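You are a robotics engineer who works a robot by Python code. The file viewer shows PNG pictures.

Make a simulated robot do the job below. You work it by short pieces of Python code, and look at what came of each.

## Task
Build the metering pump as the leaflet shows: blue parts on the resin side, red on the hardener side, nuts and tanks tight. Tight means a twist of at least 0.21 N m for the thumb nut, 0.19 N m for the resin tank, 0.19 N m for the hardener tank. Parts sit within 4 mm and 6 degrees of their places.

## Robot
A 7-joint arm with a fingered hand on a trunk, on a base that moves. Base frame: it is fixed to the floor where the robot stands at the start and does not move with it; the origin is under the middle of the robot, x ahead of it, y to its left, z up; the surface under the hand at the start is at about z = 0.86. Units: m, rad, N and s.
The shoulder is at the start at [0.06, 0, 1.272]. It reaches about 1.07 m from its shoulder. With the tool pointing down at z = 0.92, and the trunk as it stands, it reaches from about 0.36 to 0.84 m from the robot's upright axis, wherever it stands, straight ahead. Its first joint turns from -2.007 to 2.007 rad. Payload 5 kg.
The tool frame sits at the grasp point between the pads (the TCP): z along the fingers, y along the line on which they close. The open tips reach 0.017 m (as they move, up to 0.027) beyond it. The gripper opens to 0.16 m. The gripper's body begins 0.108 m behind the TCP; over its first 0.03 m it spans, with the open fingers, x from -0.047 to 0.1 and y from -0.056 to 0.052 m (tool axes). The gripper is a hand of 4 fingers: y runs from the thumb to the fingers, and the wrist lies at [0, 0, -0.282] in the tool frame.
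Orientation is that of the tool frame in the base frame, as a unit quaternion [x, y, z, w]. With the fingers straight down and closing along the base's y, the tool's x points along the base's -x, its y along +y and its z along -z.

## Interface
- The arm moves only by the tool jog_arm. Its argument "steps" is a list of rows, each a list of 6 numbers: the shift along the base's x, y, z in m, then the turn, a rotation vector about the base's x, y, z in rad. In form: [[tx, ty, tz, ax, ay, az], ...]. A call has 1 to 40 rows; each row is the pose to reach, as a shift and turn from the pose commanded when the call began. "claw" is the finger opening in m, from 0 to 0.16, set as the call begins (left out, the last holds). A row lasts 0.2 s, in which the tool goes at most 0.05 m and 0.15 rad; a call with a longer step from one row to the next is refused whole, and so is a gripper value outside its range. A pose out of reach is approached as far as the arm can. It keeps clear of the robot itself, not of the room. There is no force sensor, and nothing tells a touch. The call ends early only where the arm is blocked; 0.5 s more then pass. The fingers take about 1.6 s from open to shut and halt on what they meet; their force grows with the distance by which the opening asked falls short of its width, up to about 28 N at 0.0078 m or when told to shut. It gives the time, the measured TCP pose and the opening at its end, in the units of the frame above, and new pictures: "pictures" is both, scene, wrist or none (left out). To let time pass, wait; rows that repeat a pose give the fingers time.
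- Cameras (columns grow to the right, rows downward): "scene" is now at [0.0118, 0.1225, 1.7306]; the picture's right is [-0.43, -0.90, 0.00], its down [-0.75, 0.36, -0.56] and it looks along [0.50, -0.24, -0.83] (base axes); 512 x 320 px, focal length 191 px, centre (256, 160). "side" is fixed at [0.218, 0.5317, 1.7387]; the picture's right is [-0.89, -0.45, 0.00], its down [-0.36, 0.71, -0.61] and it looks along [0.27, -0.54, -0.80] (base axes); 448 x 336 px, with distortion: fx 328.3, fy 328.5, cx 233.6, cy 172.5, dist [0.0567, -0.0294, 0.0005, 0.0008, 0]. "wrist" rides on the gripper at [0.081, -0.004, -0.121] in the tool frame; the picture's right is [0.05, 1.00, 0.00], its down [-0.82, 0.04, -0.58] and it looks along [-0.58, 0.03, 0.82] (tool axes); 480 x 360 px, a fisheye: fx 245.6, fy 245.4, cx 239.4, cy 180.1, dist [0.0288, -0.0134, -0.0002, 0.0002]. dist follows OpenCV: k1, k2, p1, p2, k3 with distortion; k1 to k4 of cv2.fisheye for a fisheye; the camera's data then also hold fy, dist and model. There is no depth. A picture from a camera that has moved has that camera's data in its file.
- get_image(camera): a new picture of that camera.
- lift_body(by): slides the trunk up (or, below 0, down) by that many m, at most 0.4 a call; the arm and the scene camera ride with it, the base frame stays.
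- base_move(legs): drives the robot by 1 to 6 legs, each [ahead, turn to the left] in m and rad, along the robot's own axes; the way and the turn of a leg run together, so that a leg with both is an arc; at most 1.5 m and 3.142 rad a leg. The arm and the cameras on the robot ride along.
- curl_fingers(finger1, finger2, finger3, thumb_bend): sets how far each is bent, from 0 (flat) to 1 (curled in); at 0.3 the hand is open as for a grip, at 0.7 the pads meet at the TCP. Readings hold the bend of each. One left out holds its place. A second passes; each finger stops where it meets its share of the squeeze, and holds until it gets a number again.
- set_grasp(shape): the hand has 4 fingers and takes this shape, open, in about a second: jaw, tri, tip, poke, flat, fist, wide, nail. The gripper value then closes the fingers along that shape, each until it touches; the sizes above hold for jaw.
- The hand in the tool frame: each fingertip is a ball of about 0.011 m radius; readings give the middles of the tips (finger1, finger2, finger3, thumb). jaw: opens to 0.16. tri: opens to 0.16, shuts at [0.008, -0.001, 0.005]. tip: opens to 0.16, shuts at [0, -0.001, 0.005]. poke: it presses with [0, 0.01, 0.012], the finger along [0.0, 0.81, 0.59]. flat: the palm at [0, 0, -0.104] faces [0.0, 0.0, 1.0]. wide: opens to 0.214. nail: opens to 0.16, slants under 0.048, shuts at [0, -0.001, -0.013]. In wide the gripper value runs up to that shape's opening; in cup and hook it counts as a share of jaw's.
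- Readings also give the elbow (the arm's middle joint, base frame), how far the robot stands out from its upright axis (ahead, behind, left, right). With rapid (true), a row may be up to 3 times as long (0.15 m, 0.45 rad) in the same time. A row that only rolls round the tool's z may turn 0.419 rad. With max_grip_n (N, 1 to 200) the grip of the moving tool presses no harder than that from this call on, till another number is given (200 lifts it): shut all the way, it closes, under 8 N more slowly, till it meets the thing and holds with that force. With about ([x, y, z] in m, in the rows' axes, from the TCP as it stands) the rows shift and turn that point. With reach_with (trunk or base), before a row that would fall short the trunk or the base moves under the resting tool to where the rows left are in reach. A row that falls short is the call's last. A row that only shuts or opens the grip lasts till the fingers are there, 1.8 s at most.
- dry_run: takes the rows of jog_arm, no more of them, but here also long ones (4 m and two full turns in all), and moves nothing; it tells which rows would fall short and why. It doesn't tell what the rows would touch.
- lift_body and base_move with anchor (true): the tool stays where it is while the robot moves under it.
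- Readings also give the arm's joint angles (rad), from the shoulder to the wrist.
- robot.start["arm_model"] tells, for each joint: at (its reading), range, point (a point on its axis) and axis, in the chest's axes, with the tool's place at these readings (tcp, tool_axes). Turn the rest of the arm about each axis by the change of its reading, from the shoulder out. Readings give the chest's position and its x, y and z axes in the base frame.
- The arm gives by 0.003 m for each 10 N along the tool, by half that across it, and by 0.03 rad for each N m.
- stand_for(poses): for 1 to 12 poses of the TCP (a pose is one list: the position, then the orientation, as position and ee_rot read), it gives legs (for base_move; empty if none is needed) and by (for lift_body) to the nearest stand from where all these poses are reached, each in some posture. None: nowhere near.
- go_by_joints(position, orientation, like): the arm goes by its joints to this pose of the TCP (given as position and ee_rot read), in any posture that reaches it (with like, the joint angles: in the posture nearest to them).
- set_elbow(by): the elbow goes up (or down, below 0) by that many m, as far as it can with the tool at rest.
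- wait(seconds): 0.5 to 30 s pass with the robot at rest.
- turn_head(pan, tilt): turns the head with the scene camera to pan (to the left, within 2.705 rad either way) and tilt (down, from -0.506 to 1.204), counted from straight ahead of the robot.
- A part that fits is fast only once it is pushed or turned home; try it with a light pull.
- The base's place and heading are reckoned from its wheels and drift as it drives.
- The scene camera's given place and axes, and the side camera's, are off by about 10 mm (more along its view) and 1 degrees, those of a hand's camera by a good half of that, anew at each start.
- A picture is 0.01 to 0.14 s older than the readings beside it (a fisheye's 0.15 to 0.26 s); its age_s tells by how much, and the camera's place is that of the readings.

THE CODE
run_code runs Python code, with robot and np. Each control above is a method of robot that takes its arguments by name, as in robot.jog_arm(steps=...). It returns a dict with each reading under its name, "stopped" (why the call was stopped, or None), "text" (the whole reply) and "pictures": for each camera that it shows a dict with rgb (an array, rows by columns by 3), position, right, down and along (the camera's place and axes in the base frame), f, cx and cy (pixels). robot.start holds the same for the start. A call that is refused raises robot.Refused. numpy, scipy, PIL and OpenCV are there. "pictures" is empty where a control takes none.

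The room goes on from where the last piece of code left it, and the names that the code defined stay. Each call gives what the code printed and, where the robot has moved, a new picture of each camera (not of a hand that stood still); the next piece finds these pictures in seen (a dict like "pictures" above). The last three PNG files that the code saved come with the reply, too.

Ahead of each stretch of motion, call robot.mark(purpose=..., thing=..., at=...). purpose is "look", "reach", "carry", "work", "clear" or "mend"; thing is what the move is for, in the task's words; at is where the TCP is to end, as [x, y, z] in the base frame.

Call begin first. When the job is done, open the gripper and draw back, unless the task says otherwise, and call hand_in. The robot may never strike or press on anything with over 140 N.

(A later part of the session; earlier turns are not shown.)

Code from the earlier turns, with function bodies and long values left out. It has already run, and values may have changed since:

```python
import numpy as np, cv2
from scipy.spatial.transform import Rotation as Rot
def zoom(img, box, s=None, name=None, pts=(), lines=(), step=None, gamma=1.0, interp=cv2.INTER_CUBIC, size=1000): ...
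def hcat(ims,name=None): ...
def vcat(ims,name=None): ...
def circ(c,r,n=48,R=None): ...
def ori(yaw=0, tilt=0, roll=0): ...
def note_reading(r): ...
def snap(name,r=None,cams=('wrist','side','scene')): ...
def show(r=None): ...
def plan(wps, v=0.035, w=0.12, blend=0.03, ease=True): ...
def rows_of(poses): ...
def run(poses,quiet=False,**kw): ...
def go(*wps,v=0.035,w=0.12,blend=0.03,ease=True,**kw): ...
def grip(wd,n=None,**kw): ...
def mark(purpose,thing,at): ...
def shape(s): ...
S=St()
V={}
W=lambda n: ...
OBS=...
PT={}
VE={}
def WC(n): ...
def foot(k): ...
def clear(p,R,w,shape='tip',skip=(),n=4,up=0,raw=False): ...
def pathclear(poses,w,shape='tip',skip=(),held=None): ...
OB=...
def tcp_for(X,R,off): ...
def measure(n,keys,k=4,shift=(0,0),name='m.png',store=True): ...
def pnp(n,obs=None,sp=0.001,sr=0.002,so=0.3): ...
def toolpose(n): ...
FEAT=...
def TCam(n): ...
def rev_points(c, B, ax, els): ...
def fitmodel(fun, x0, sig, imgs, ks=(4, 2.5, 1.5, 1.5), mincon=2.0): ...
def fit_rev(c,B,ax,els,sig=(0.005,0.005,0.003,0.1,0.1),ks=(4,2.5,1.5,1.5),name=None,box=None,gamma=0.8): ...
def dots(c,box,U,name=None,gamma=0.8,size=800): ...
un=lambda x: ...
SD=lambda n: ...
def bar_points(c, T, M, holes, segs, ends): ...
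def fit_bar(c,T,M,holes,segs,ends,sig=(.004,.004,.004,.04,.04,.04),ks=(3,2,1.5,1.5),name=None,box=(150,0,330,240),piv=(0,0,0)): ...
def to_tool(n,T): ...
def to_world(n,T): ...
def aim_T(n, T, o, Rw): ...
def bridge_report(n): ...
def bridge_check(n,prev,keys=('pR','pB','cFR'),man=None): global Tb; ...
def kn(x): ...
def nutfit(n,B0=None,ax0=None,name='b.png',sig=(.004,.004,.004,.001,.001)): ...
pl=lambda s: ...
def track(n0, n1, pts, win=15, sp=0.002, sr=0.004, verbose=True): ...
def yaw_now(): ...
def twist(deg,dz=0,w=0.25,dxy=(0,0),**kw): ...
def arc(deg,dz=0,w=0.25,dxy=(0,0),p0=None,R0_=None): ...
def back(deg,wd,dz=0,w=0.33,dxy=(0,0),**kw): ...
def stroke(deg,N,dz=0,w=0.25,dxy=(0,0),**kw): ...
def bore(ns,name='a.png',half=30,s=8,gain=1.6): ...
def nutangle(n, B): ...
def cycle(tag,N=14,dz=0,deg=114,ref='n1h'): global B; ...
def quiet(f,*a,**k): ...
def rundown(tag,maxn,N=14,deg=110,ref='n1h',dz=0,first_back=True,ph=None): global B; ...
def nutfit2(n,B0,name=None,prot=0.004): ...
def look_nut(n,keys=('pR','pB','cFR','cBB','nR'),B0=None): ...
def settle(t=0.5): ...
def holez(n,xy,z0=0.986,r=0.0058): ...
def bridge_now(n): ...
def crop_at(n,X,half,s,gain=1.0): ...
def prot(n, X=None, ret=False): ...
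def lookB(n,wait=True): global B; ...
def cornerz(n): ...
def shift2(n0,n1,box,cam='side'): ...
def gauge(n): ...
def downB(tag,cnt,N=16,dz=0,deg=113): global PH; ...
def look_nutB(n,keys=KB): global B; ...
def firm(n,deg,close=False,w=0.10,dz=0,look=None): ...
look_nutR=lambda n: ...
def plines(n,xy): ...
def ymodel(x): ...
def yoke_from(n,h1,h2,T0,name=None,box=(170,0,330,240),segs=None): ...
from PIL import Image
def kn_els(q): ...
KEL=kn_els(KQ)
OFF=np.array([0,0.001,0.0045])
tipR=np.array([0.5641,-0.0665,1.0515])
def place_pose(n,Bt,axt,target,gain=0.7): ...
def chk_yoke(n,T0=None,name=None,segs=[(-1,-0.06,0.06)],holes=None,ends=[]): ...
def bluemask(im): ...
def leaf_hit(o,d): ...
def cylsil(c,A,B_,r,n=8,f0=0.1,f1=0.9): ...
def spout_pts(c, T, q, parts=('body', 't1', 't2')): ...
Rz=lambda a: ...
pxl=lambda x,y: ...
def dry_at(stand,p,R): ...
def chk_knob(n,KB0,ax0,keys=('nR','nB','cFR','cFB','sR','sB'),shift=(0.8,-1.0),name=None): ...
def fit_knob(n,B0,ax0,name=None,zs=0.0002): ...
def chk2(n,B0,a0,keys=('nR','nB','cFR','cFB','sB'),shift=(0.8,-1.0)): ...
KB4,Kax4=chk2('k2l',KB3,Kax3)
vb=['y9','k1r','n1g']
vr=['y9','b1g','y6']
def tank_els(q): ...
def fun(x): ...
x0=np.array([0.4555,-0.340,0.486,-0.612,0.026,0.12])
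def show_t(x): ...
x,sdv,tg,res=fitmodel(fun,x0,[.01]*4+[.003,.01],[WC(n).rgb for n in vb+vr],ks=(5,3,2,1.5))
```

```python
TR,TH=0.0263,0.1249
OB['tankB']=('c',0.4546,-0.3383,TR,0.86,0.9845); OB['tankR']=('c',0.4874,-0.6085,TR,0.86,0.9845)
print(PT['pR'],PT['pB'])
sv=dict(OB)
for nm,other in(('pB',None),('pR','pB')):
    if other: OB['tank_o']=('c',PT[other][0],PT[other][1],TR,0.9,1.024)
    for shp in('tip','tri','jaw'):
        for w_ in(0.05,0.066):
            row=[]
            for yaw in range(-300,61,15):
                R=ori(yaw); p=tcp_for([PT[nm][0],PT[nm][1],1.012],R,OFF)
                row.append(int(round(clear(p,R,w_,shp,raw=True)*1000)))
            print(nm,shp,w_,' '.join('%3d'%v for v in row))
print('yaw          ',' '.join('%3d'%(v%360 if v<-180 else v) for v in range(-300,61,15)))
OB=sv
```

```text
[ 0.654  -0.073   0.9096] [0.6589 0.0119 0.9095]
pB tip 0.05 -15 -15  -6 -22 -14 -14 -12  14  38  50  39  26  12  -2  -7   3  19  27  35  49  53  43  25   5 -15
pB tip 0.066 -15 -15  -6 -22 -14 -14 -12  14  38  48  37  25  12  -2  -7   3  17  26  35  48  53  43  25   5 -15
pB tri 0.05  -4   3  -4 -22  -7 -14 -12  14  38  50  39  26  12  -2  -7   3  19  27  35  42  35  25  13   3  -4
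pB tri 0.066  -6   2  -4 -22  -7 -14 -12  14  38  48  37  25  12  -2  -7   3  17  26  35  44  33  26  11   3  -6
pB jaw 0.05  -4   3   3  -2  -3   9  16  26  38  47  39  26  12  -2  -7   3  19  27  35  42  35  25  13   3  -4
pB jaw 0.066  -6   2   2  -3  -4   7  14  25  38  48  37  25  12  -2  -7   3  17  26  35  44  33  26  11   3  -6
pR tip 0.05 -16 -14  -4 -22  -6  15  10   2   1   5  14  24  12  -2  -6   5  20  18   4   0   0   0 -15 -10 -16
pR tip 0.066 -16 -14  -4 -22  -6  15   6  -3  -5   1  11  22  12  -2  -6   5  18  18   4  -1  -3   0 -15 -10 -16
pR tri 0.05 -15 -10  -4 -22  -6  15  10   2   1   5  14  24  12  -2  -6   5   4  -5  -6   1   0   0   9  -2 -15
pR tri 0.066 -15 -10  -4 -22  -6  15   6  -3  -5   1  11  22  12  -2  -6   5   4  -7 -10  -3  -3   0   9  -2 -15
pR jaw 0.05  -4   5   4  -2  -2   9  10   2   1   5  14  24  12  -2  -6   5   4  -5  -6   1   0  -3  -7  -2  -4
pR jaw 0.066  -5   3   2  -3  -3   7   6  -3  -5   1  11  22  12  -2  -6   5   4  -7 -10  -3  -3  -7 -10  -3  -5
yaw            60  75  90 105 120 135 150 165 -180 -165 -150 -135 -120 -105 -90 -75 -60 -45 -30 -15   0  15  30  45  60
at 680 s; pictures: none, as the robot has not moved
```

```python
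OB.pop('tank_o',None)
DR=np.array([0.0015,0.002,0])
TRp=np.array([0.4874,-0.6085,0.9845])+DR
Rt=ori(-45)
ph=tcp_for(TRp+[0,0,0.028],Rt,OFF)
wps=[(np.array([0.555,-0.15,1.125]),ori(-12)),(ph+[0.01,0.06,0.05],Rt),(ph,Rt)]
poses=plan(wps,v=0.045,w=0.12,blend=0.04); print(pathclear(poses,0.085,'jaw'),'|',pathclear(poses[:6],0.16,'jaw'))
r=robot.dry_run(steps=rows_of(poses)); print(r['text'][:200])
if 'every row' in r['text']:
    mark('reach','hardener tank',TRp+[0,0,-0.008])
    shape('jaw')
    run(poses,claw=0.085); settle(); snap('r0')
    Image.fromarray(W('r0').rgb).resize((960,720),Image.LANCZOS).save('a.png')
```

```text
knobR/th_tip@0 20 tankR/f2_tip@16 27 knobB/f2_tip@1 27 plRt/th_tip@0 40 plBt/f2_tip@1 45 of 17 rows | knobR/th_tip@0 20 knobB/f2_tip@2 31 plRt/th_tip@0 40 plBt/f2_tip@2 49 yoke/th_tip@0 53 of 6 rows
every row is in reach
fingertips at the last pose, as now bent (base frame): [[0.554, -0.499, 1.032], [0.51, -0.584, 1.01], [0.596, -0.541, 1.032], [0.461, -0.633, 1.012]]
t=680.6 stop None p [0.5648 0.0166 1.107 ] err mm [-4.4  0.2 -0.8] rot err mrad [ 3.2  2.6 -6.9] w 0.1585 bend [0.3, 0.32, 0.3, 0.32]
   tips [[0.03, 0.0904, 0.0062], [-0.0004, 0.0871, 0.0076], [-0.0301, 0.0905, 0.0068], [0.0003, -0.0889, 0.0048]] J [1.201, 0.129, 1.262, 2.386, -0.353, 0.815, -1.552] chest [0.1574, 0.0005, 1.2753]
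t=684.6 stop None p [ 0.485  -0.6084  1.0155] err mm [-3.2 -1.2 -1.5] rot err mrad [ 0.  0. -5.] w 0.0843 bend [0.49, 0.49, 0.49, 0.49]
   tips [[0.0298, 0.053, 0.0062], [-0.0005, 0.0518, 0.0058], [-0.0302, 0.0517, 0.006], [-0.0002, -0.0543, 0.004]] J [1.475, 0.944, 0.536, 1.314, -0.833, 1.197, -1.969] chest [0.1574, 0.0001, 1.2754]
at 685 s; pictures: scene, wrist, side, a.png
```

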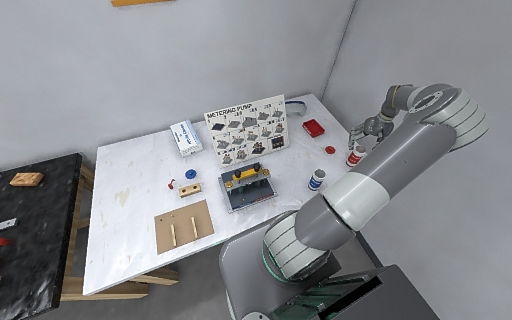

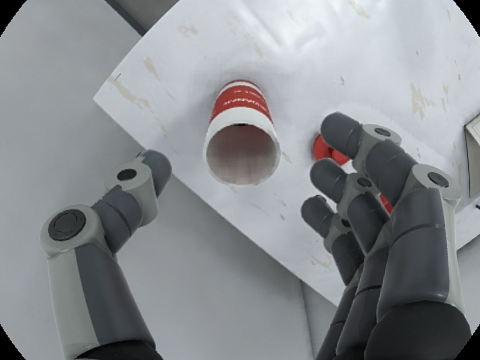

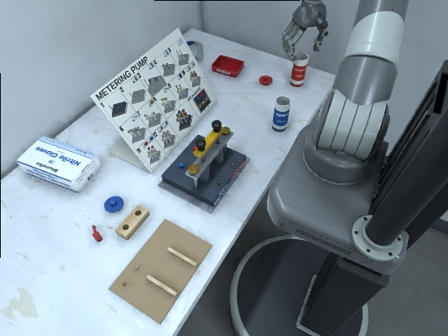

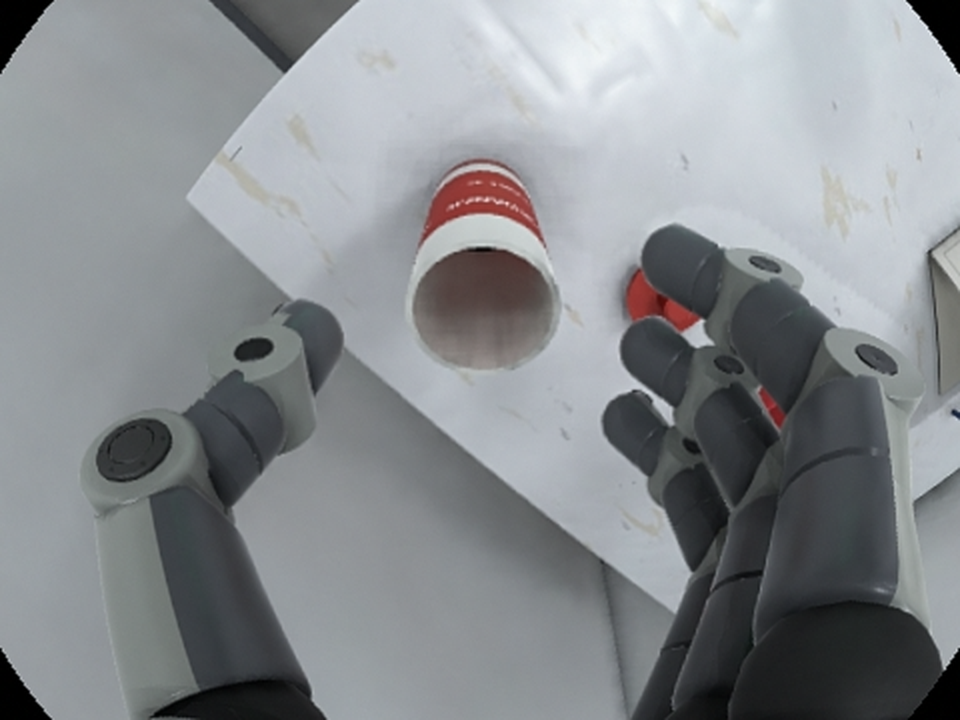

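```python
c=WC('r0')
def tank_els2(q): # r,h,ri,hlabel
    return [('top',q[1],q[2]),('far',q[1],q[0]),('near',0,q[0]),('side',0.01,0.085,q[0]),('near',q[3],q[0])]
def fun(x): return [rev_points(c,np.r_[x[0:2],0.8595],[0,0,1],tank_els2(x[2:]))]
X0=c.atz((242,154),0.9845); print(X0)
x,sdv,tg,res=fitmodel(fun,np.r_[X0[:2],0.0263,0.1249,0.0238,0.094],[.005,.005,.001,.003,.002,.005],[c.rgb],ks=(3,2,1.5,1.2))
print(x,np.round(sdv*1000,2),res); U=fun(x)[0][0]
dots(c,(195,70,290,195),U,'a.png',size=1000)
TQ=x[2:].copy(); TB0=np.r_[x[:2],0.8595]
```

```text
[ 0.4877 -0.6103  0.9845]
[ 0.491  -0.6144  0.0282  0.1182  0.0253  0.0905] [0.22 0.21 0.16 0.57 0.11 0.65] 0.12263367625548938
at 685 s; pictures: a.png
```

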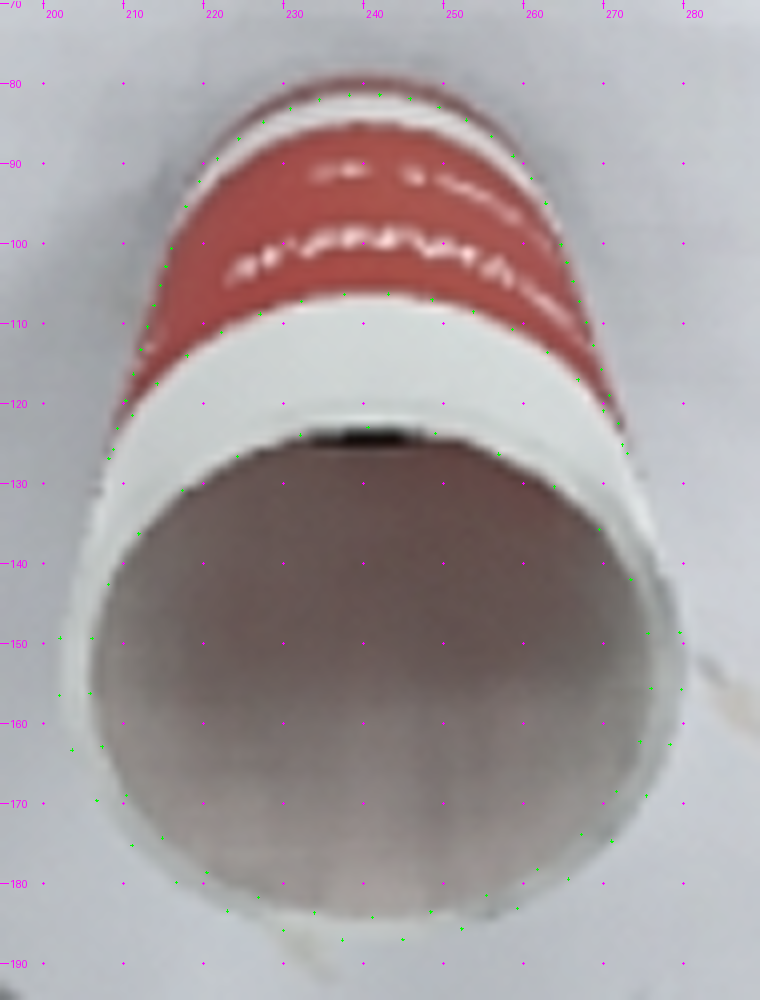

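```python
def tank_els2(q,rim=True): # r,h,ri,band,label lo,label hi
    return [('top',q[1],q[2]),('near',0,q[0]),('side',0.03,0.085,q[0]),('near',q[3],q[0]),('near',q[4],q[0]),('near',q[5],q[0])]
views=[('y9',0),('k1r',0),('y7',0),('r0',2)]
def fun(x): return [rev_points(WC(n),np.r_[x[i:i+2],0.8595],[0,0,1],tank_els2(x[4:])) for n,i in views]
x0=np.r_[0.4546,-0.3383,0.4877,-0.6103,0.0267,0.125,0.0243,0.013,0.029,0.097]
x,sdv,tg,res=fitmodel(fun,x0,[.003]*4+[.001,.002,.002,.004,.004,.004],[WC(n).rgb for n,i in views],ks=(1.6,1.4,1.2,1.2))
print(x,np.round(sdv*1000,2),res)
ims=[dots(WC(n),(U[:,0].min()-8,U[:,1].min()-8,U[:,0].max()+8,U[:,1].max()+8),U,size=700) for (n,i),(U,_) in zip(views,fun(x))]
hcat([ims[0],ims[1],ims[3]],'a.png')
TQ=x[4:].copy(); TB0=np.r_[x[2:4],0.8595]
```

```text
[ 0.4542 -0.3407  0.4885 -0.6122  0.0272  0.124   0.0243  0.0117  0.0287  0.0983] [0.09 0.26 0.1  0.1  0.08 0.19 0.07 0.38 0.32 0.21] 0.18185092206546477
at 685 s; pictures: a.png
```

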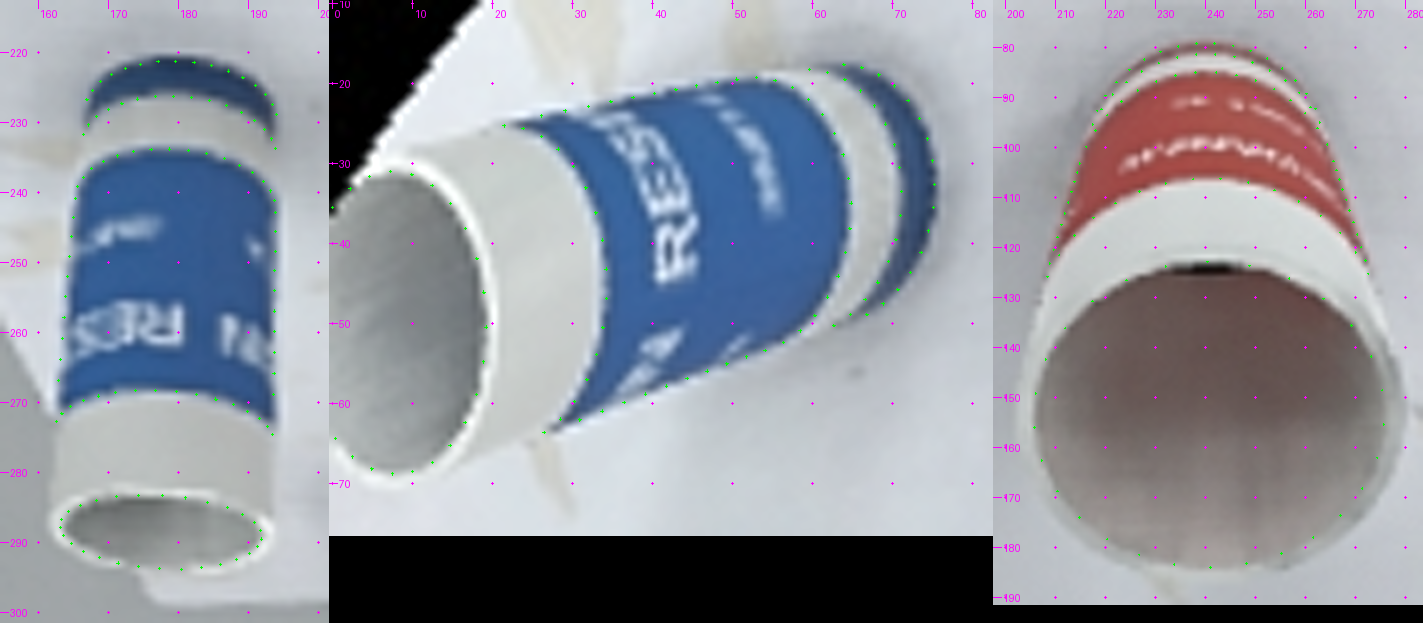

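```python
TEL=tank_els2(TQ); TR,TH=TQ[0],TQ[1]
p_,R_=toolpose('r0'); tgt=tcp_for(TB0+[0,0,TH-0.013],Rt,np.array([0,0.0005,0.0045]))
pg=V['r0']['cp']+(tgt-p_); print(p_,tgt,pg)
go((pg+[0,0,0.02],Rt),(pg,Rt),v=0.018,blend=0.01,claw=0.072)
settle(); snap('r1')
B,ax,im=fit_rev(WC('r1'),TB0,[0,0,1],TEL,sig=(0.003,0.003,0.0007,0.002,0.002),ks=(2.5,1.5,1.2,1.2),name='a.png')
p_,R_=toolpose('r1'); print('grip point in tool',R_.inv().apply(B+[0,0,TH-0.013]-p_))
```

```text
[ 0.4858 -0.611   1.0162] [ 0.4881 -0.6125  0.975 ] [ 0.4905 -0.6088  0.9758]
t=686.4 stop None p [ 0.488  -0.6096  0.9758] err mm [-2.5 -0.8 -0. ] rot err mrad [ 0.  0. -5.] w 0.0709 bend [0.52, 0.52, 0.52, 0.52]
   tips [[0.0304, 0.0462, 0.0066], [-0.0002, 0.0463, 0.0062], [-0.03, 0.0462, 0.0062], [0.0002, -0.0487, 0.0048]] J [1.457, 1.005, 0.513, 1.307, -0.834, 1.131, -1.932] chest [0.1574, 0.0001, 1.2754]
fit B [ 0.4879 -0.6109  0.8604] ax [0.0006 0.0023 1.    ] sd [0.1 0.1 0.2 1.  1.2] res 0.16
grip point in tool [-0.0005 -0.0009  0.0044]
at 687 s; pictures: scene, wrist, side, a.png
```

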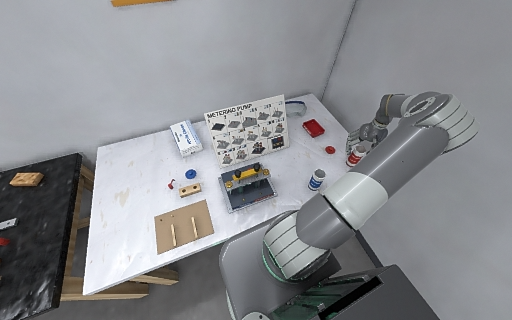

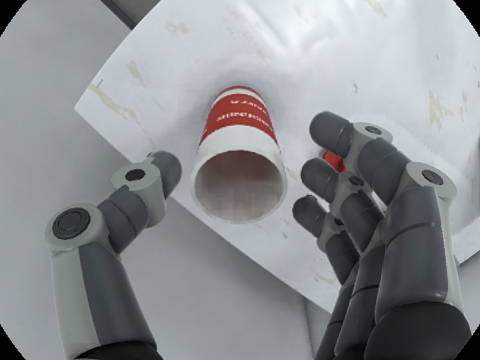

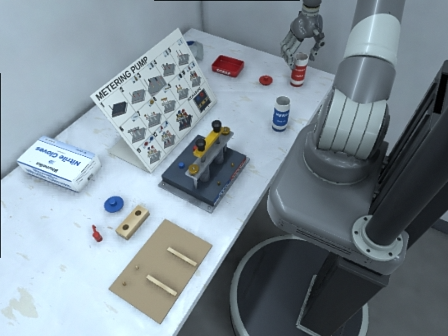

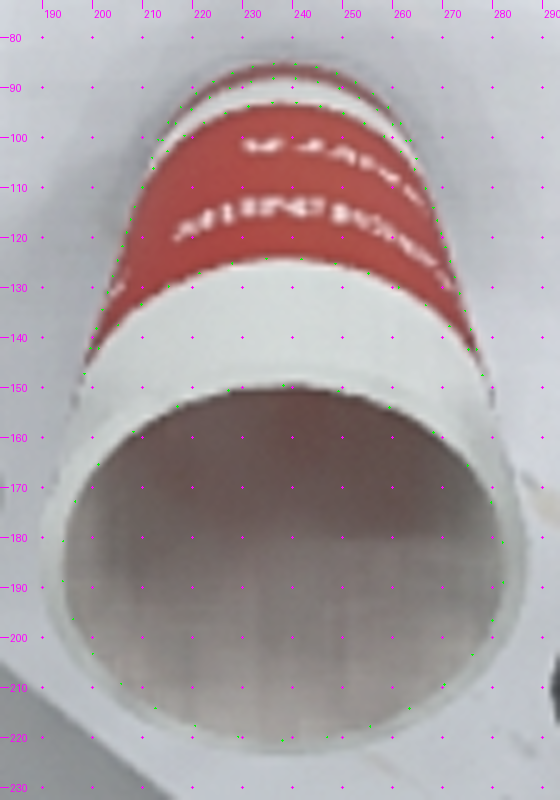

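```python
grip(0.0,10)
mark('carry','hardener tank',[0.654,-0.073,1.02])
go((S.cp+[0,0,0.02],None),v=0.01)
settle(); snap('r2')
def fit_tank(n,B0,ax0,name=None,zs=0.0007):
    t=TCam(n)
    # B0: foot centre in the tool frame; the fit turns about the grip point
    ax0=np.array(ax0,float); G0=B0+ax0*(TH-0.013)
    def mk(x):
        ax=np.r_[x[3:5],-1]; ax/=np.linalg.norm(ax); return x[:3]-ax*(TH-0.013),ax
    def pts(x):
        B,ax=mk(x); return [rev_points(t,B,ax,TEL)]
    x,sd_,tg,res=fitmodel(pts,np.r_[G0,ax0[:2]/abs(ax0[2])],[.003,.003,zs,.08,.08],[t.rgb],ks=(3.5,2,1.5,1.2,1.2))
    B,ax=mk(x); print(n,'grip',x[:3],'foot',B,'ax',ax,'res %.2f'%res)
    if name: dots(t,(180,70,300,235),pts(x)[0][0],name,size=900)
    return B,ax
TB,Tax=fit_tank('r2',np.array([-0.0005,0,0.1154]),[0,0,-1],'a.png')
```

```text
t=688.4 stop None p [ 0.4872 -0.61    0.9759] err mm [-3.3 -1.2  0.1] rot err mrad [-0.8 -1.8 -5. ] w 0.0466 bend [0.61, 0.57, 0.61, 0.57]
   tips [[0.0302, 0.0282, 0.0059], [0.0005, 0.0346, 0.0069], [-0.0292, 0.0284, 0.0058], [0.0001, -0.0401, 0.0041]] J [1.459, 1.004, 0.513, 1.309, -0.834, 1.131, -1.932] chest [0.1574, 0.0001, 1.2754]
t=689.7 stop None p [ 0.488  -0.6087  0.9945] err mm [-2.5  0.1 -1.3] rot err mrad [-0.8 -1.8 -5. ] w 0.0373 bend [0.66, 0.58, 0.69, 0.56]
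   tips [[0.0306, 0.0179, 0.0067], [0.0005, 0.0346, 0.0069], [-0.0302, 0.0126, 0.0064], [0.0006, -0.0407, 0.0048]] J [1.461, 0.976, 0.518, 1.307, -0.827, 1.161, -1.951] chest [0.1575, -0.0, 1.2754]
r2 grip [-0.0029 -0.0022  0.0038] foot [-0.0005 -0.0078  0.1146] ax [-0.0213  0.0506 -0.9985] res 0.20
at 690 s; pictures: scene, wrist, side, a.png
```

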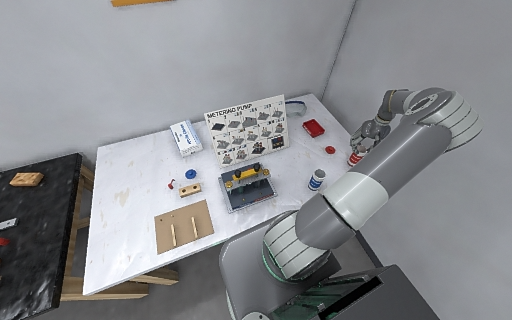

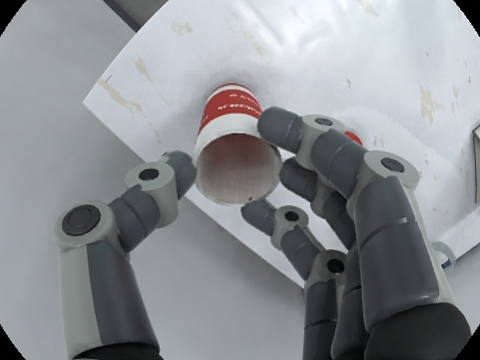

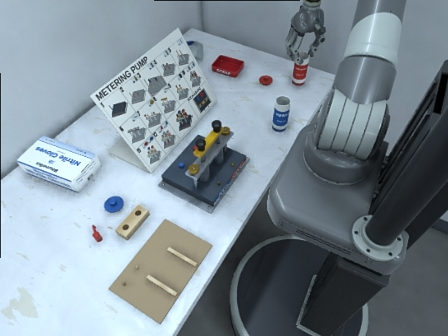

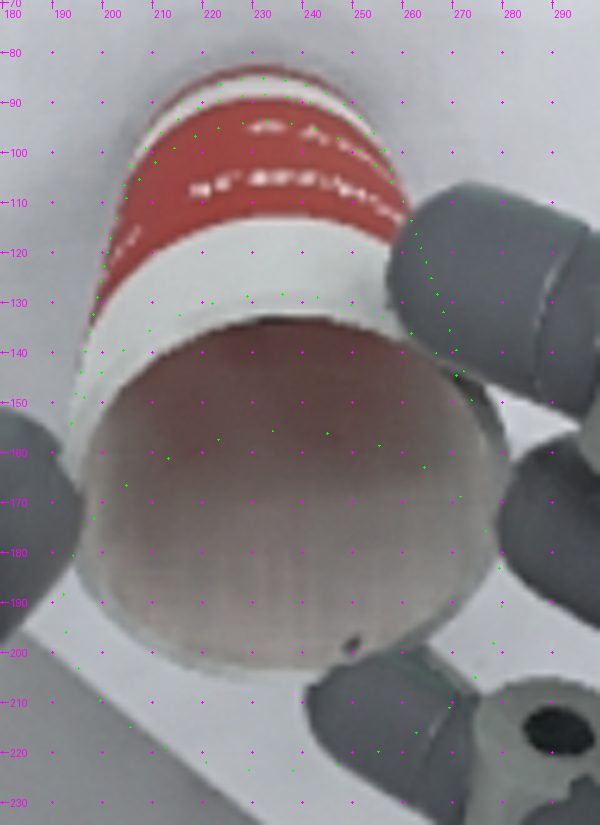

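```python
TB,Tax=fit_tank('r2',np.array([0.000,-0.004,0.1154+0.017]),[0,0.02,-1],'a.png',zs=0.004)
p_,R_=toolpose('r2'); print('foot world',p_+R_.apply(TB),'axis',R_.apply(Tax))
hcat([zoom(SD(n),(275,20,335,100),8) for n in('r1','r2')],'b.png')
print(shift2('r1','r2',(290,68,308,88)))
```

```text
r2 grip [ 0.0021 -0.0022  0.0177] foot [-0.0014 -0.0085  0.1285] ax [ 0.0309  0.0567 -0.9979] res 0.15
foot world [ 0.4837 -0.6179  0.8669] axis [0.0162 0.0588 0.9981]
[ 0.94  1.62 -1.19]
at 690 s; pictures: a.png, b.png
```

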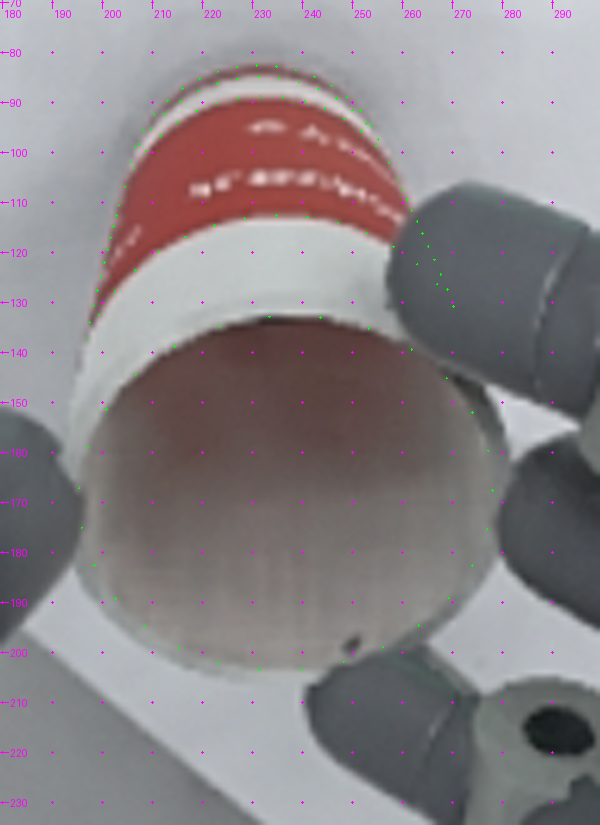

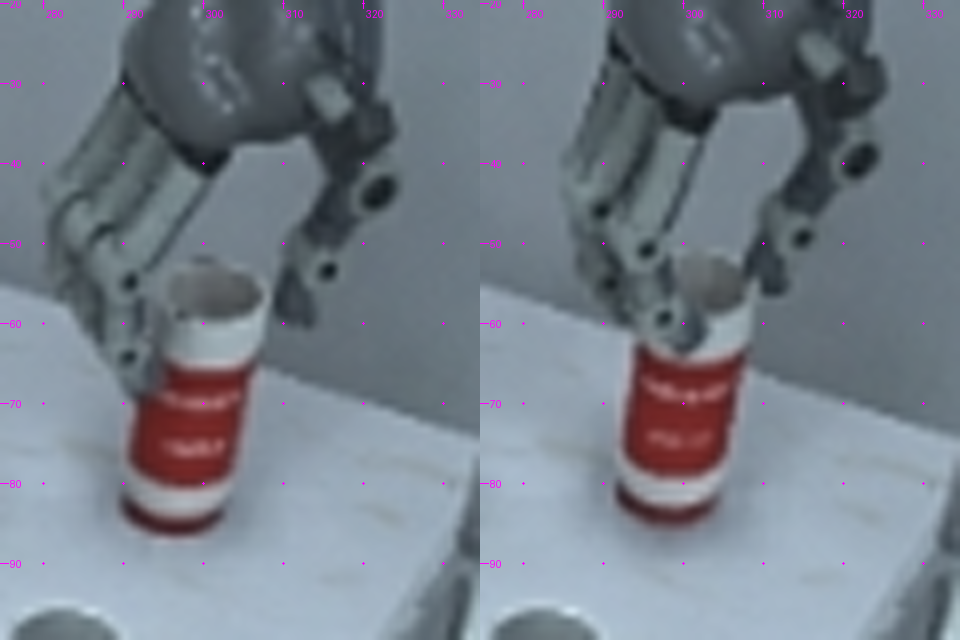

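```python
mark('mend','hardener tank',S.cp+[-0.002,-0.006,-0.02])
p0=S.cp.copy()
go((p0+[-0.0005,-0.002,-0.0065],None),(p0+[-0.0015,-0.0055,-0.008],None),v=0.004,blend=0.002)
grip(0.074)
settle(); snap('r3')
c=WC('r3')
B,ax,im=fit_rev(c,np.array([0.4837,-0.6179,0.860]),[0,0,1],TEL,sig=(0.003,0.003,0.0007,0.002,0.002),ks=(3.5,2.5,1.5,1.2),name='a.png')
p_,R_=toolpose('r3'); print('grip point in tool',R_.inv().apply(B+[0,0,TH-0.014]-p_))
```

```text
t=691.7 stop None p [ 0.4863 -0.6154  0.9894] err mm [-2.7 -1.1  1.6] rot err mrad [ 3.7 -1.5 -6.8] w 0.0363 bend [0.67, 0.59, 0.7, 0.57]
   tips [[0.0296, 0.0162, 0.0061], [0.0006, 0.0323, 0.0059], [-0.0299, 0.0101, 0.0055], [0.0003, -0.0388, 0.0041]] J [1.459, 0.997, 0.513, 1.283, -0.827, 1.168, -1.965] chest [0.1573, 0.0004, 1.2755]
t=693.4 stop None p [ 0.4865 -0.6161  0.9876] err mm [-2.5 -1.8 -0.2] rot err mrad [ 3.7 -1.5 -3.1] w 0.0753 bend [0.52, 0.51, 0.52, 0.51]
   tips [[0.0302, 0.0473, 0.006], [-0.0011, 0.0483, 0.0061], [-0.03, 0.0467, 0.0058], [0.0002, -0.0504, 0.0033]] J [1.459, 0.995, 0.511, 1.285, -0.829, 1.162, -1.962] chest [0.1574, 0.0002, 1.2754]
fit B [ 0.4826 -0.6193  0.8598] ax [0.0007 0.0012 1.    ] sd [0.1 0.1 0.2 1.1 1.2] res 0.16
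grip point in tool [ 0.0017 -0.0037  0.0178]
at 694 s; pictures: scene, wrist, side, a.png
```

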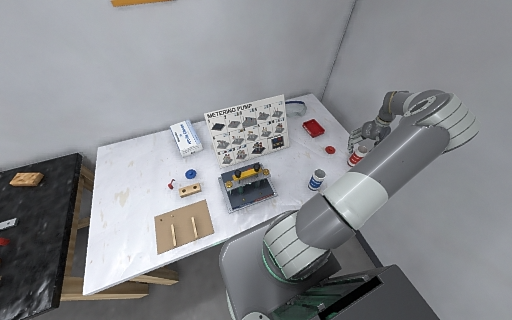

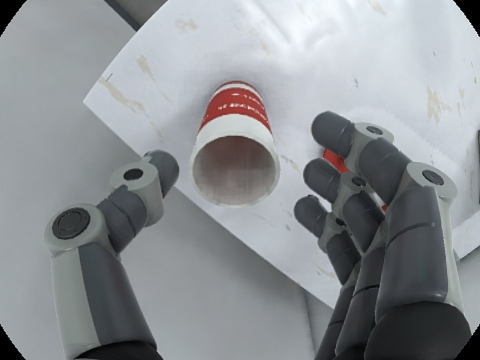

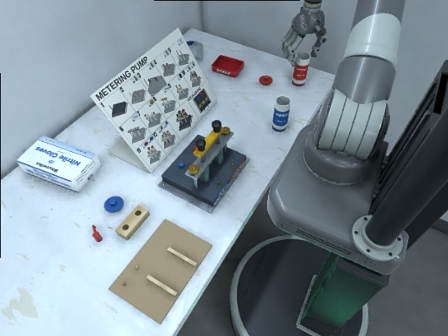

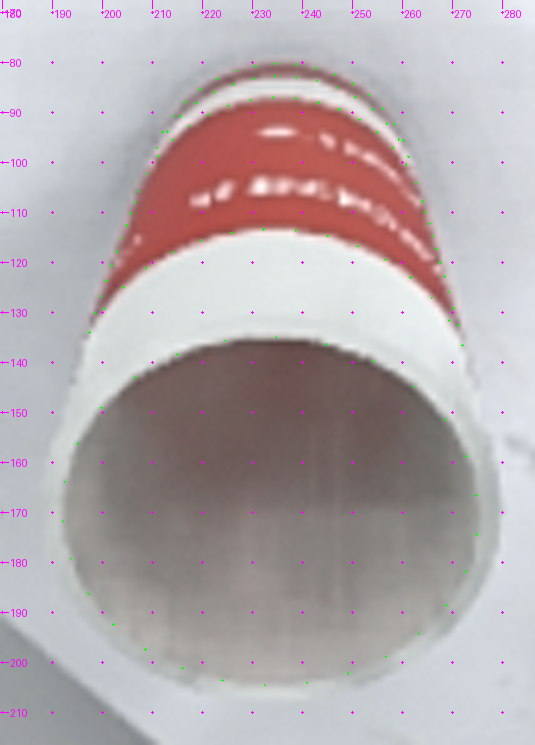

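```python
tgt=tcp_for(B+[0,0,TH-0.014],Rt,np.array([0,-0.001,0.0045])); pg=V['r3']['cp']+(tgt-p_); print(pg-S.cp)
go((pg+[0,0,0.009],Rt),(pg,Rt),v=0.008,blend=0.004)
grip(0.0,15)
r=robot.wait(seconds=1.0); note_reading(r); show(); snap('r4')
TB,Tax=fit_tank('r4',np.array([0,-0.001,0.1145]),[0,0,-1],'a.png',zs=0.002)
```

```text
[-0.0031 -0.0007 -0.0133]
t=695.0 stop None p [ 0.4824 -0.6156  0.9739] err mm [-3.5 -0.7 -0.6] rot err mrad [ 4.5  0.3 -3.1] w 0.0747 bend [0.52, 0.51, 0.52, 0.51]
   tips [[0.0302, 0.0473, 0.006], [-0.0011, 0.0483, 0.0061], [-0.03, 0.0467, 0.0058], [0.0, -0.0497, 0.0041]] J [1.461, 1.014, 0.504, 1.288, -0.829, 1.138, -1.953] chest [0.1574, 0.0002, 1.2754]
t=696.7 stop None p [ 0.4824 -0.6158  0.9741] err mm [-3.5 -0.9 -0.4] rot err mrad [ 3.7 -1.5 -3.1] w 0.0414 bend [0.62, 0.58, 0.63, 0.58]
   tips [[0.0299, 0.026, 0.0049], [-0.0007, 0.0347, 0.0074], [-0.0301, 0.0248, 0.0074], [0.0, -0.0378, 0.0052]] J [1.461, 1.014, 0.504, 1.288, -0.829, 1.136, -1.953] chest [0.1573, 0.0002, 1.2754]
t=697.7 stop None p [ 0.4827 -0.6156  0.9741] err mm [-3.2 -0.7 -0.4] rot err mrad [ 4.8 -4.1 -3.1] w 0.0349 bend [0.67, 0.58, 0.68, 0.57]
   tips [[0.0295, 0.0173, 0.0072], [0.0, 0.0345, 0.0064], [-0.03, 0.0141, 0.008], [-0.001, -0.0398, 0.0047]] J [1.461, 1.014, 0.506, 1.288, -0.827, 1.138, -1.953] chest [0.1574, 0.0002, 1.2754]
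r4 grip [ 0.0002 -0.0014  0.0029] foot [ 0.    -0.002  0.114] ax [ 0.0018  0.0053 -1.    ] res 0.14
at 698 s; pictures: scene, wrist, side, a.png
```

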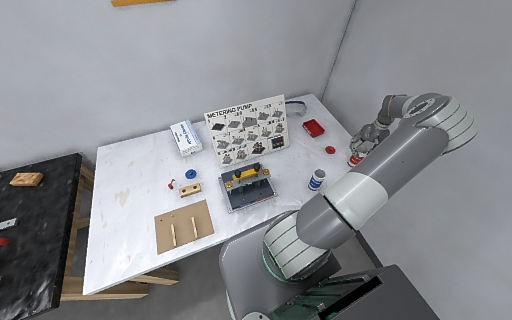

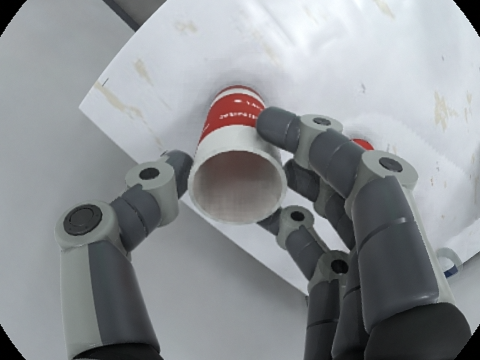

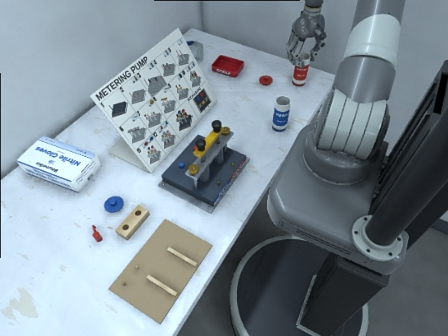

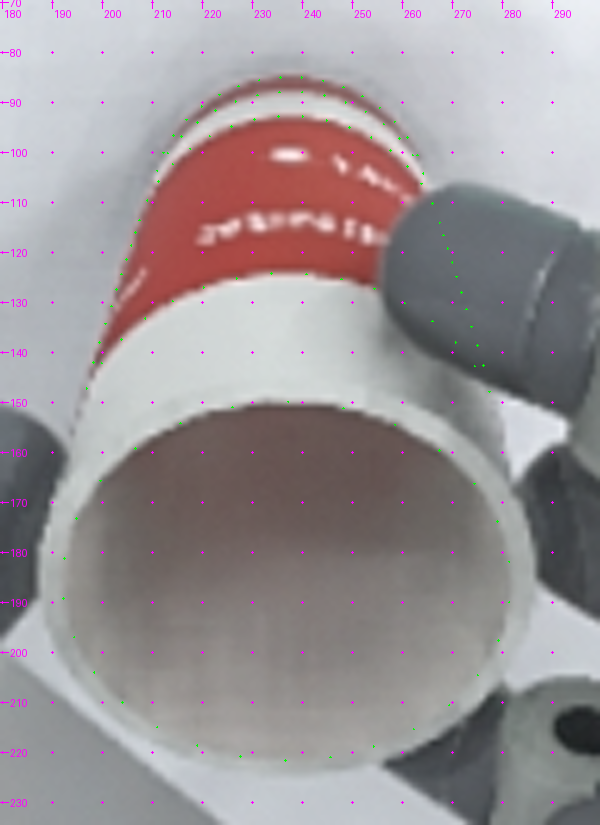

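```python
mark('carry','hardener tank',[0.654,-0.073,1.02])
go((S.cp+[0,0,0.02],None),v=0.008)
settle(); snap('r5')
TB,Tax=fit_tank('r5',TB,Tax,'a.png',zs=0.002)
```

```text
t=699.0 stop None p [ 0.4829 -0.6166  0.9935] err mm [-3.  -1.7 -1. ] rot err mrad [ 3.7 -1.5 -3.1] w 0.0346 bend [0.67, 0.59, 0.69, 0.57]
   tips [[0.0296, 0.016, 0.0071], [0.0003, 0.0324, 0.0063], [-0.0298, 0.013, 0.0076], [-0.0002, -0.0381, 0.0046]] J [1.475, 0.99, 0.532, 1.288, -0.846, 1.176, -1.962] chest [0.1583, 0.0009, 1.2732]
r5 grip [ 0.0009 -0.0008  0.0026] foot [-0.0001 -0.0033  0.1136] ax [ 0.0085  0.0223 -0.9997] res 0.16
at 700 s; pictures: scene, wrist, side, a.png
```

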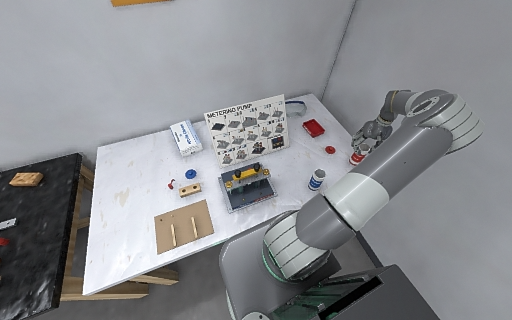

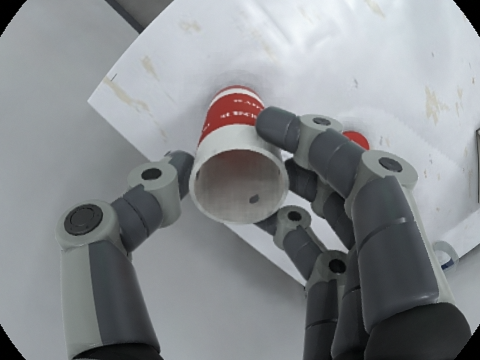

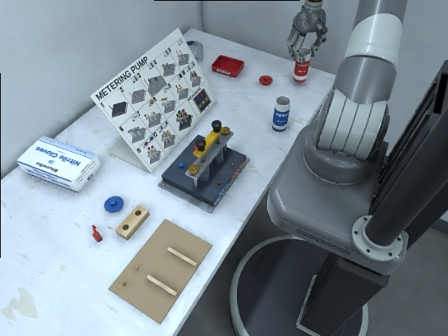

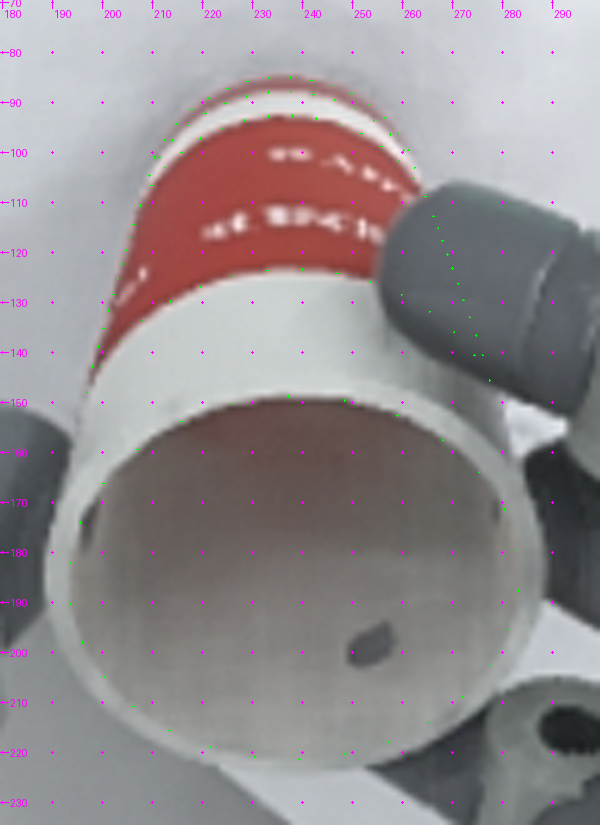

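```python
OB.pop('tankR',None)
def upright_R(R,axt):
    a=R.apply(axt); return Rot.from_rotvec(np.cross(a,[0,0,1.]))*R
Rs=upright_R(ori(38),Tax)
DRp=np.array([0.0015,0.0018,0.001])
ph=np.r_[PT['pR'][:2],0.9096+0.011]-Rs.apply(TB)+DRp
held=np.array([np.r_[TB+Tax*h+[0.02*np.cos(a),0.02*np.sin(a),0],0.007] for h in np.linspace(0.007,0.117,8) for a in np.linspace(0,2*np.pi,10,endpoint=False)])
wps=[(S.cp+[0.015,0.01,0.04],ori(-42)),(np.array([0.615,-0.42,1.06]),ori(-12)),(ph+[-0.003,-0.07,0.02],Rs),(ph+[0,-0.005,0.01],Rs),(ph,Rs)]
poses=plan(wps,v=0.033,w=0.1,blend=0.03); print(pathclear(poses,0.05,'jaw',held=held,skip=('table',)))
r=robot.dry_run(steps=rows_of(poses)); print(r['text'][:200])
if 'every row' in r['text']:
    run(poses); settle(); snap('r6')
    Image.fromarray(W('r6').rgb).resize((960,720),Image.LANCZOS).save('a.png')
    TB,Tax=fit_tank('r6',TB,Tax,'b.png',zs=0.002)
```

```text
knobR/f1@19 9 yoke/f1@21 16 portR/held@21 16 plate/held@21 22 plRt/f1@19 24 of 22 rows
every row is in reach
fingertips at the last pose, as now bent (base frame): [[0.62, -0.077, 1.028], [0.633, -0.045, 1.029], [0.669, -0.042, 1.028], [0.676, -0.101, 1.03]]
t=704.3 stop None p [ 0.6515 -0.0718  1.0352] err mm [-4.3 -1.7  0. ] rot err mrad [ 2.6  3.8 -9.6] w 0.0344 bend [0.68, 0.59, 0.69, 0.58]
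   tips [[0.03, 0.0164, 0.0049], [0.0003, 0.0309, 0.0066], [-0.0298, 0.013, 0.0076], [-0.0002, -0.0381, 0.0046]] J [0.977, 0.625, 0.962, 2.121, -0.962, 0.93, -2.028] chest [0.157, -0.001, 1.2752]
r6 grip [ 0.0007 -0.0009  0.0024] foot [ 0.0006 -0.0034  0.1134] ax [ 0.0014  0.0234 -0.9997] res 0.14
at 705 s; pictures: scene, wrist, side, a.png, b.png
```

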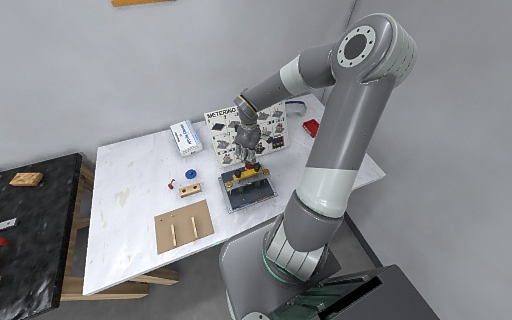

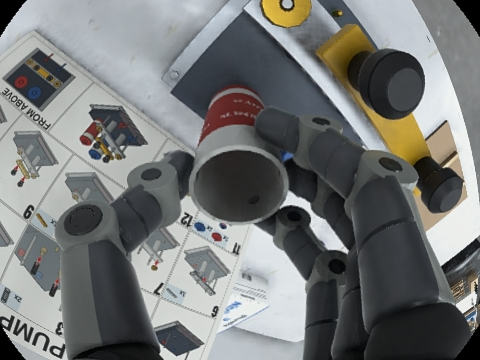

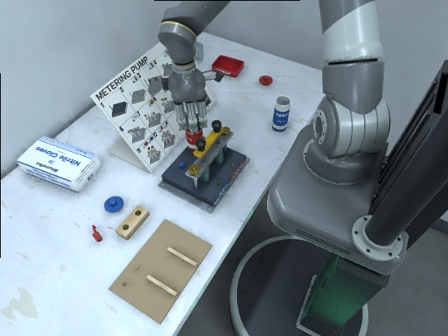

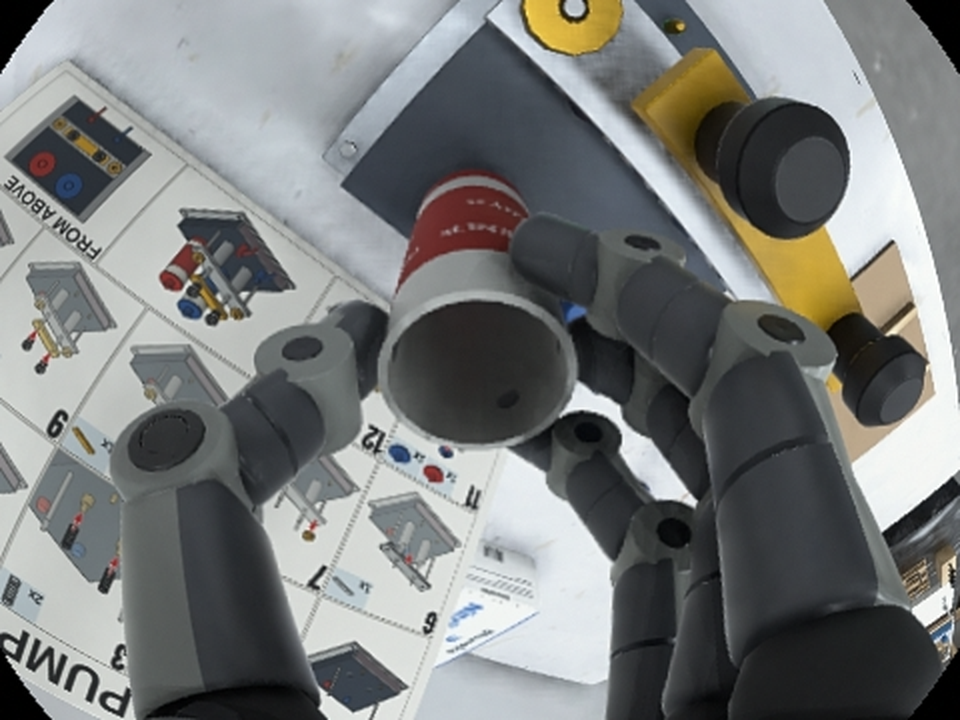

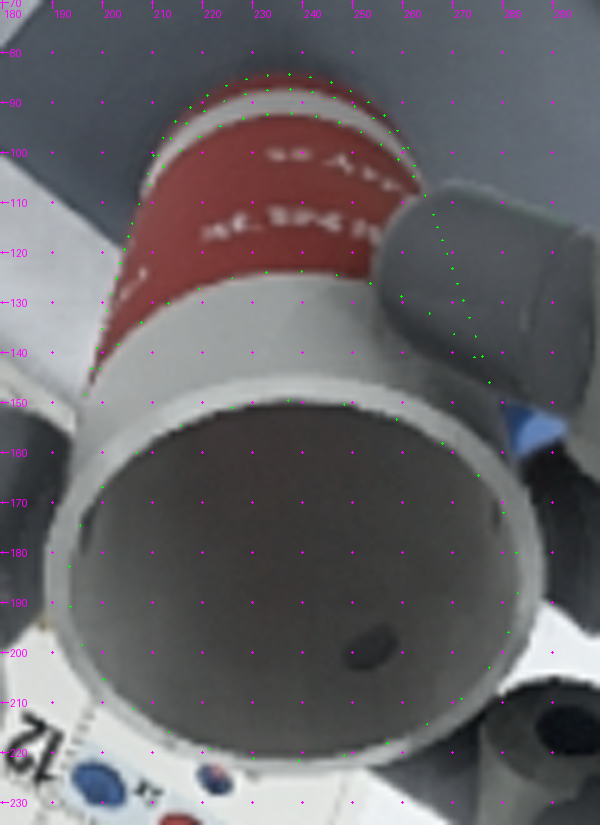

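```python
print({k:(FEAT[k],PT.get(k)) for k in('kB','kB2','kF','cBR','b1','bc1')}); print(PT.keys())
OBS['r6']={}; o=measure('r6',['cBR','nR','sR','kB'],k=3,name='m.png')
pnp('r6',sp=0.002,sr=0.003)
p_,R_=toolpose('r6'); print('foot world',p_+R_.apply(TB),'axis',R_.apply(Tax),'port',PT['pR'])
c=WC('r6')
B,ax,im=fit_rev(c,np.r_[tipR[:2],1.038],[0,0,1],KEL,sig=(0.002,0.002,0.001,0.03,0.03),name='a.png')
```

```text
{'kB': (('k', array([-0.998 ,  0.0628, -0.    ]), array([0.0628, 0.998 , 0.    ])), array([0.6138, 0.182 , 0.8661])), 'kB2': (('k', array([-0.998 ,  0.0628, -0.    ]), array([-0.0628, -0.998 , -0.    ])), array([0.6283, 0.4187, 0.8661])), 'kF': (('k', array([ 0.998 , -0.0628,  0.    ]), array([0.0628, 0.998 , 0.    ])), array([0.4458, 0.1922, 0.8661])), 'cBR': (('k', array([-0.998 ,  0.0628, -0.    ]), array([0.0628, 0.998 , 0.    ])), array([ 0.6839, -0.1368,  0.8989])), 'b1': (('c', 0.005, 1), array([0.527 , 0.2197, 0.8844])), 'bc1': (('k', array([ 0.998 , -0.0628,  0.    ]), array([0.0628, 0.998 , 0.    ])), array([0.5064, 0.2043, 0.8844]))}
dict_keys(['b1', 'b2', 'b3', 'b4', 'barF', 'barN', 'bc1', 'bc2', 'bc3', 'bc4', 'cBB', 'cBR', 'cFB', 'cFR', 'hB', 'hR', 'kB', 'kB2', 'kF', 'kF2', 'knob1', 'leafR', 'lidR', 'nB', 'nR', 'nut1', 'nut2', 'pB', 'pR', 'sB', 'sR', 'st1', 'st2', 'vt1', 'vt2', 'y1', 'y2'])
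cBR [169.3  92.2] d [-2.4 -0.1] r 0.0000 res 0.05 con 55
nR [339.8  12.9] d [-1.5 -0.7] r 0.0017 res 0.15 con 53
sR [286.9   2.9] d [-1.7 -1.4] r 0.0031 res 0.06 con 85
kB [372.  181.5] d [-2.3 -4.1] r 0.0000 res 0.26 con 2
pnp r6 e [-0.1  0.5  0.2 13.3  2.4 -0.7] sd [0.3 0.3 0.6 2.9 2.4 2. ] res {'cBR': [0.2, -0.6], 'nR': [-0.6, -0.7], 'sR': [0.1, 0.4], 'kB': [0.4, 2.1]}
  true tcp [ 0.6542 -0.0724  1.0351] true-cmd mm [-1.6 -2.3 -0. ] rot mrad [13.3  4.6 -8.9]
foot world [ 0.653  -0.0726  0.9217] axis [ 0.0096 -0.0081  0.9999] port [ 0.654  -0.073   0.9096]
fit B [ 0.5651 -0.0679  1.0406] ax [-0.0144  0.008   0.9999] sd [0.1 0.1 0.2 4.3 4.1] res 0.32
at 705 s; pictures: m.png, a.png
```

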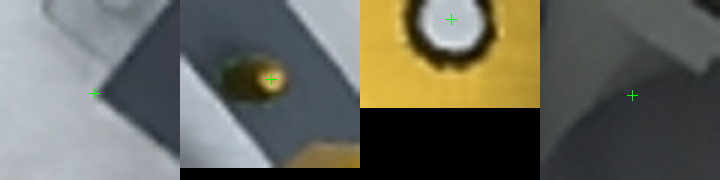

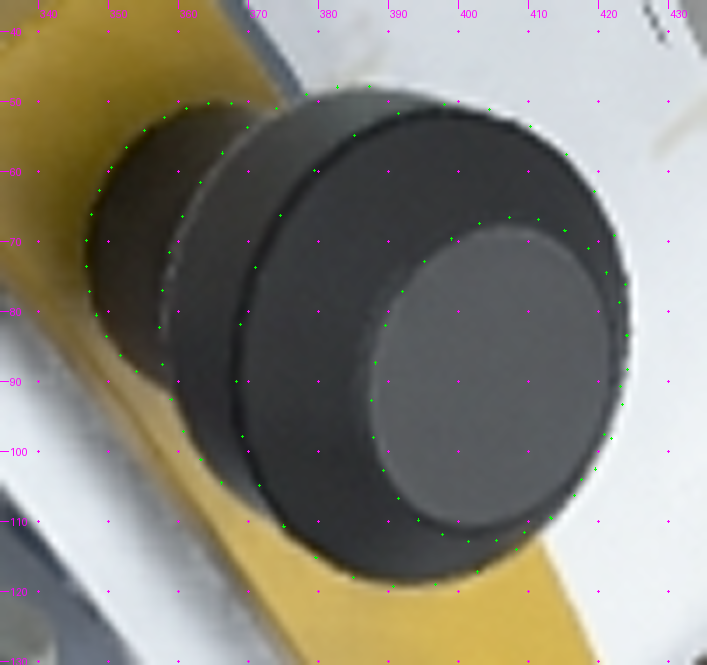

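```python
OBS['r6'].pop('kB'); VE.pop('r6',None)
c=WC('r6'); print(PT['leafR'],c.proj(PT['leafR']))
zoom(c,(18,15,58,55),20,'a.png',pts=[c.proj(PT['leafR'])])
pnp('r6',sp=0.002,sr=0.003)
p_,R_=toolpose('r6'); print('foot world',p_+R_.apply(TB),'axis',R_.apply(Tax),'port',PT['pR'])
print(WC('r6').proj(PT['leafR']))
c=WC('r6')
L=[c.proj(circ(PT['pB'],0.0078)),c.proj(np.array([PT['cBR'],PT['cBB']])),c.proj(np.array([PT['cBR']+(PT['cFR']-PT['cBR'])*f for f in np.linspace(0,1,10)]))]
zoom(c,(150,0,350,170),5,'b.png',lines=L)
```

```text
[ 0.7275 -0.3581  0.8615] [35.0372 28.7897]
pnp r6 e [-0.3  1.4 -1.3  3.1  3.6  1.4] sd [0.3 0.3 0.6 2.2 2.2 1.8] res {'cBR': [0.2, -0.0], 'nR': [0.2, -0.1], 'sR': [-0.2, 0.0]}
  true tcp [ 0.654  -0.0715  1.0337] true-cmd mm [-1.8 -1.4 -1.5] rot mrad [ 3.1  5.8 -6.8]
foot world [ 0.6527 -0.0728  0.9202] axis [0.0108 0.0022 0.9999] port [ 0.654  -0.073   0.9096]
[32.8663 28.7764]
at 705 s; pictures: a.png, b.png
```

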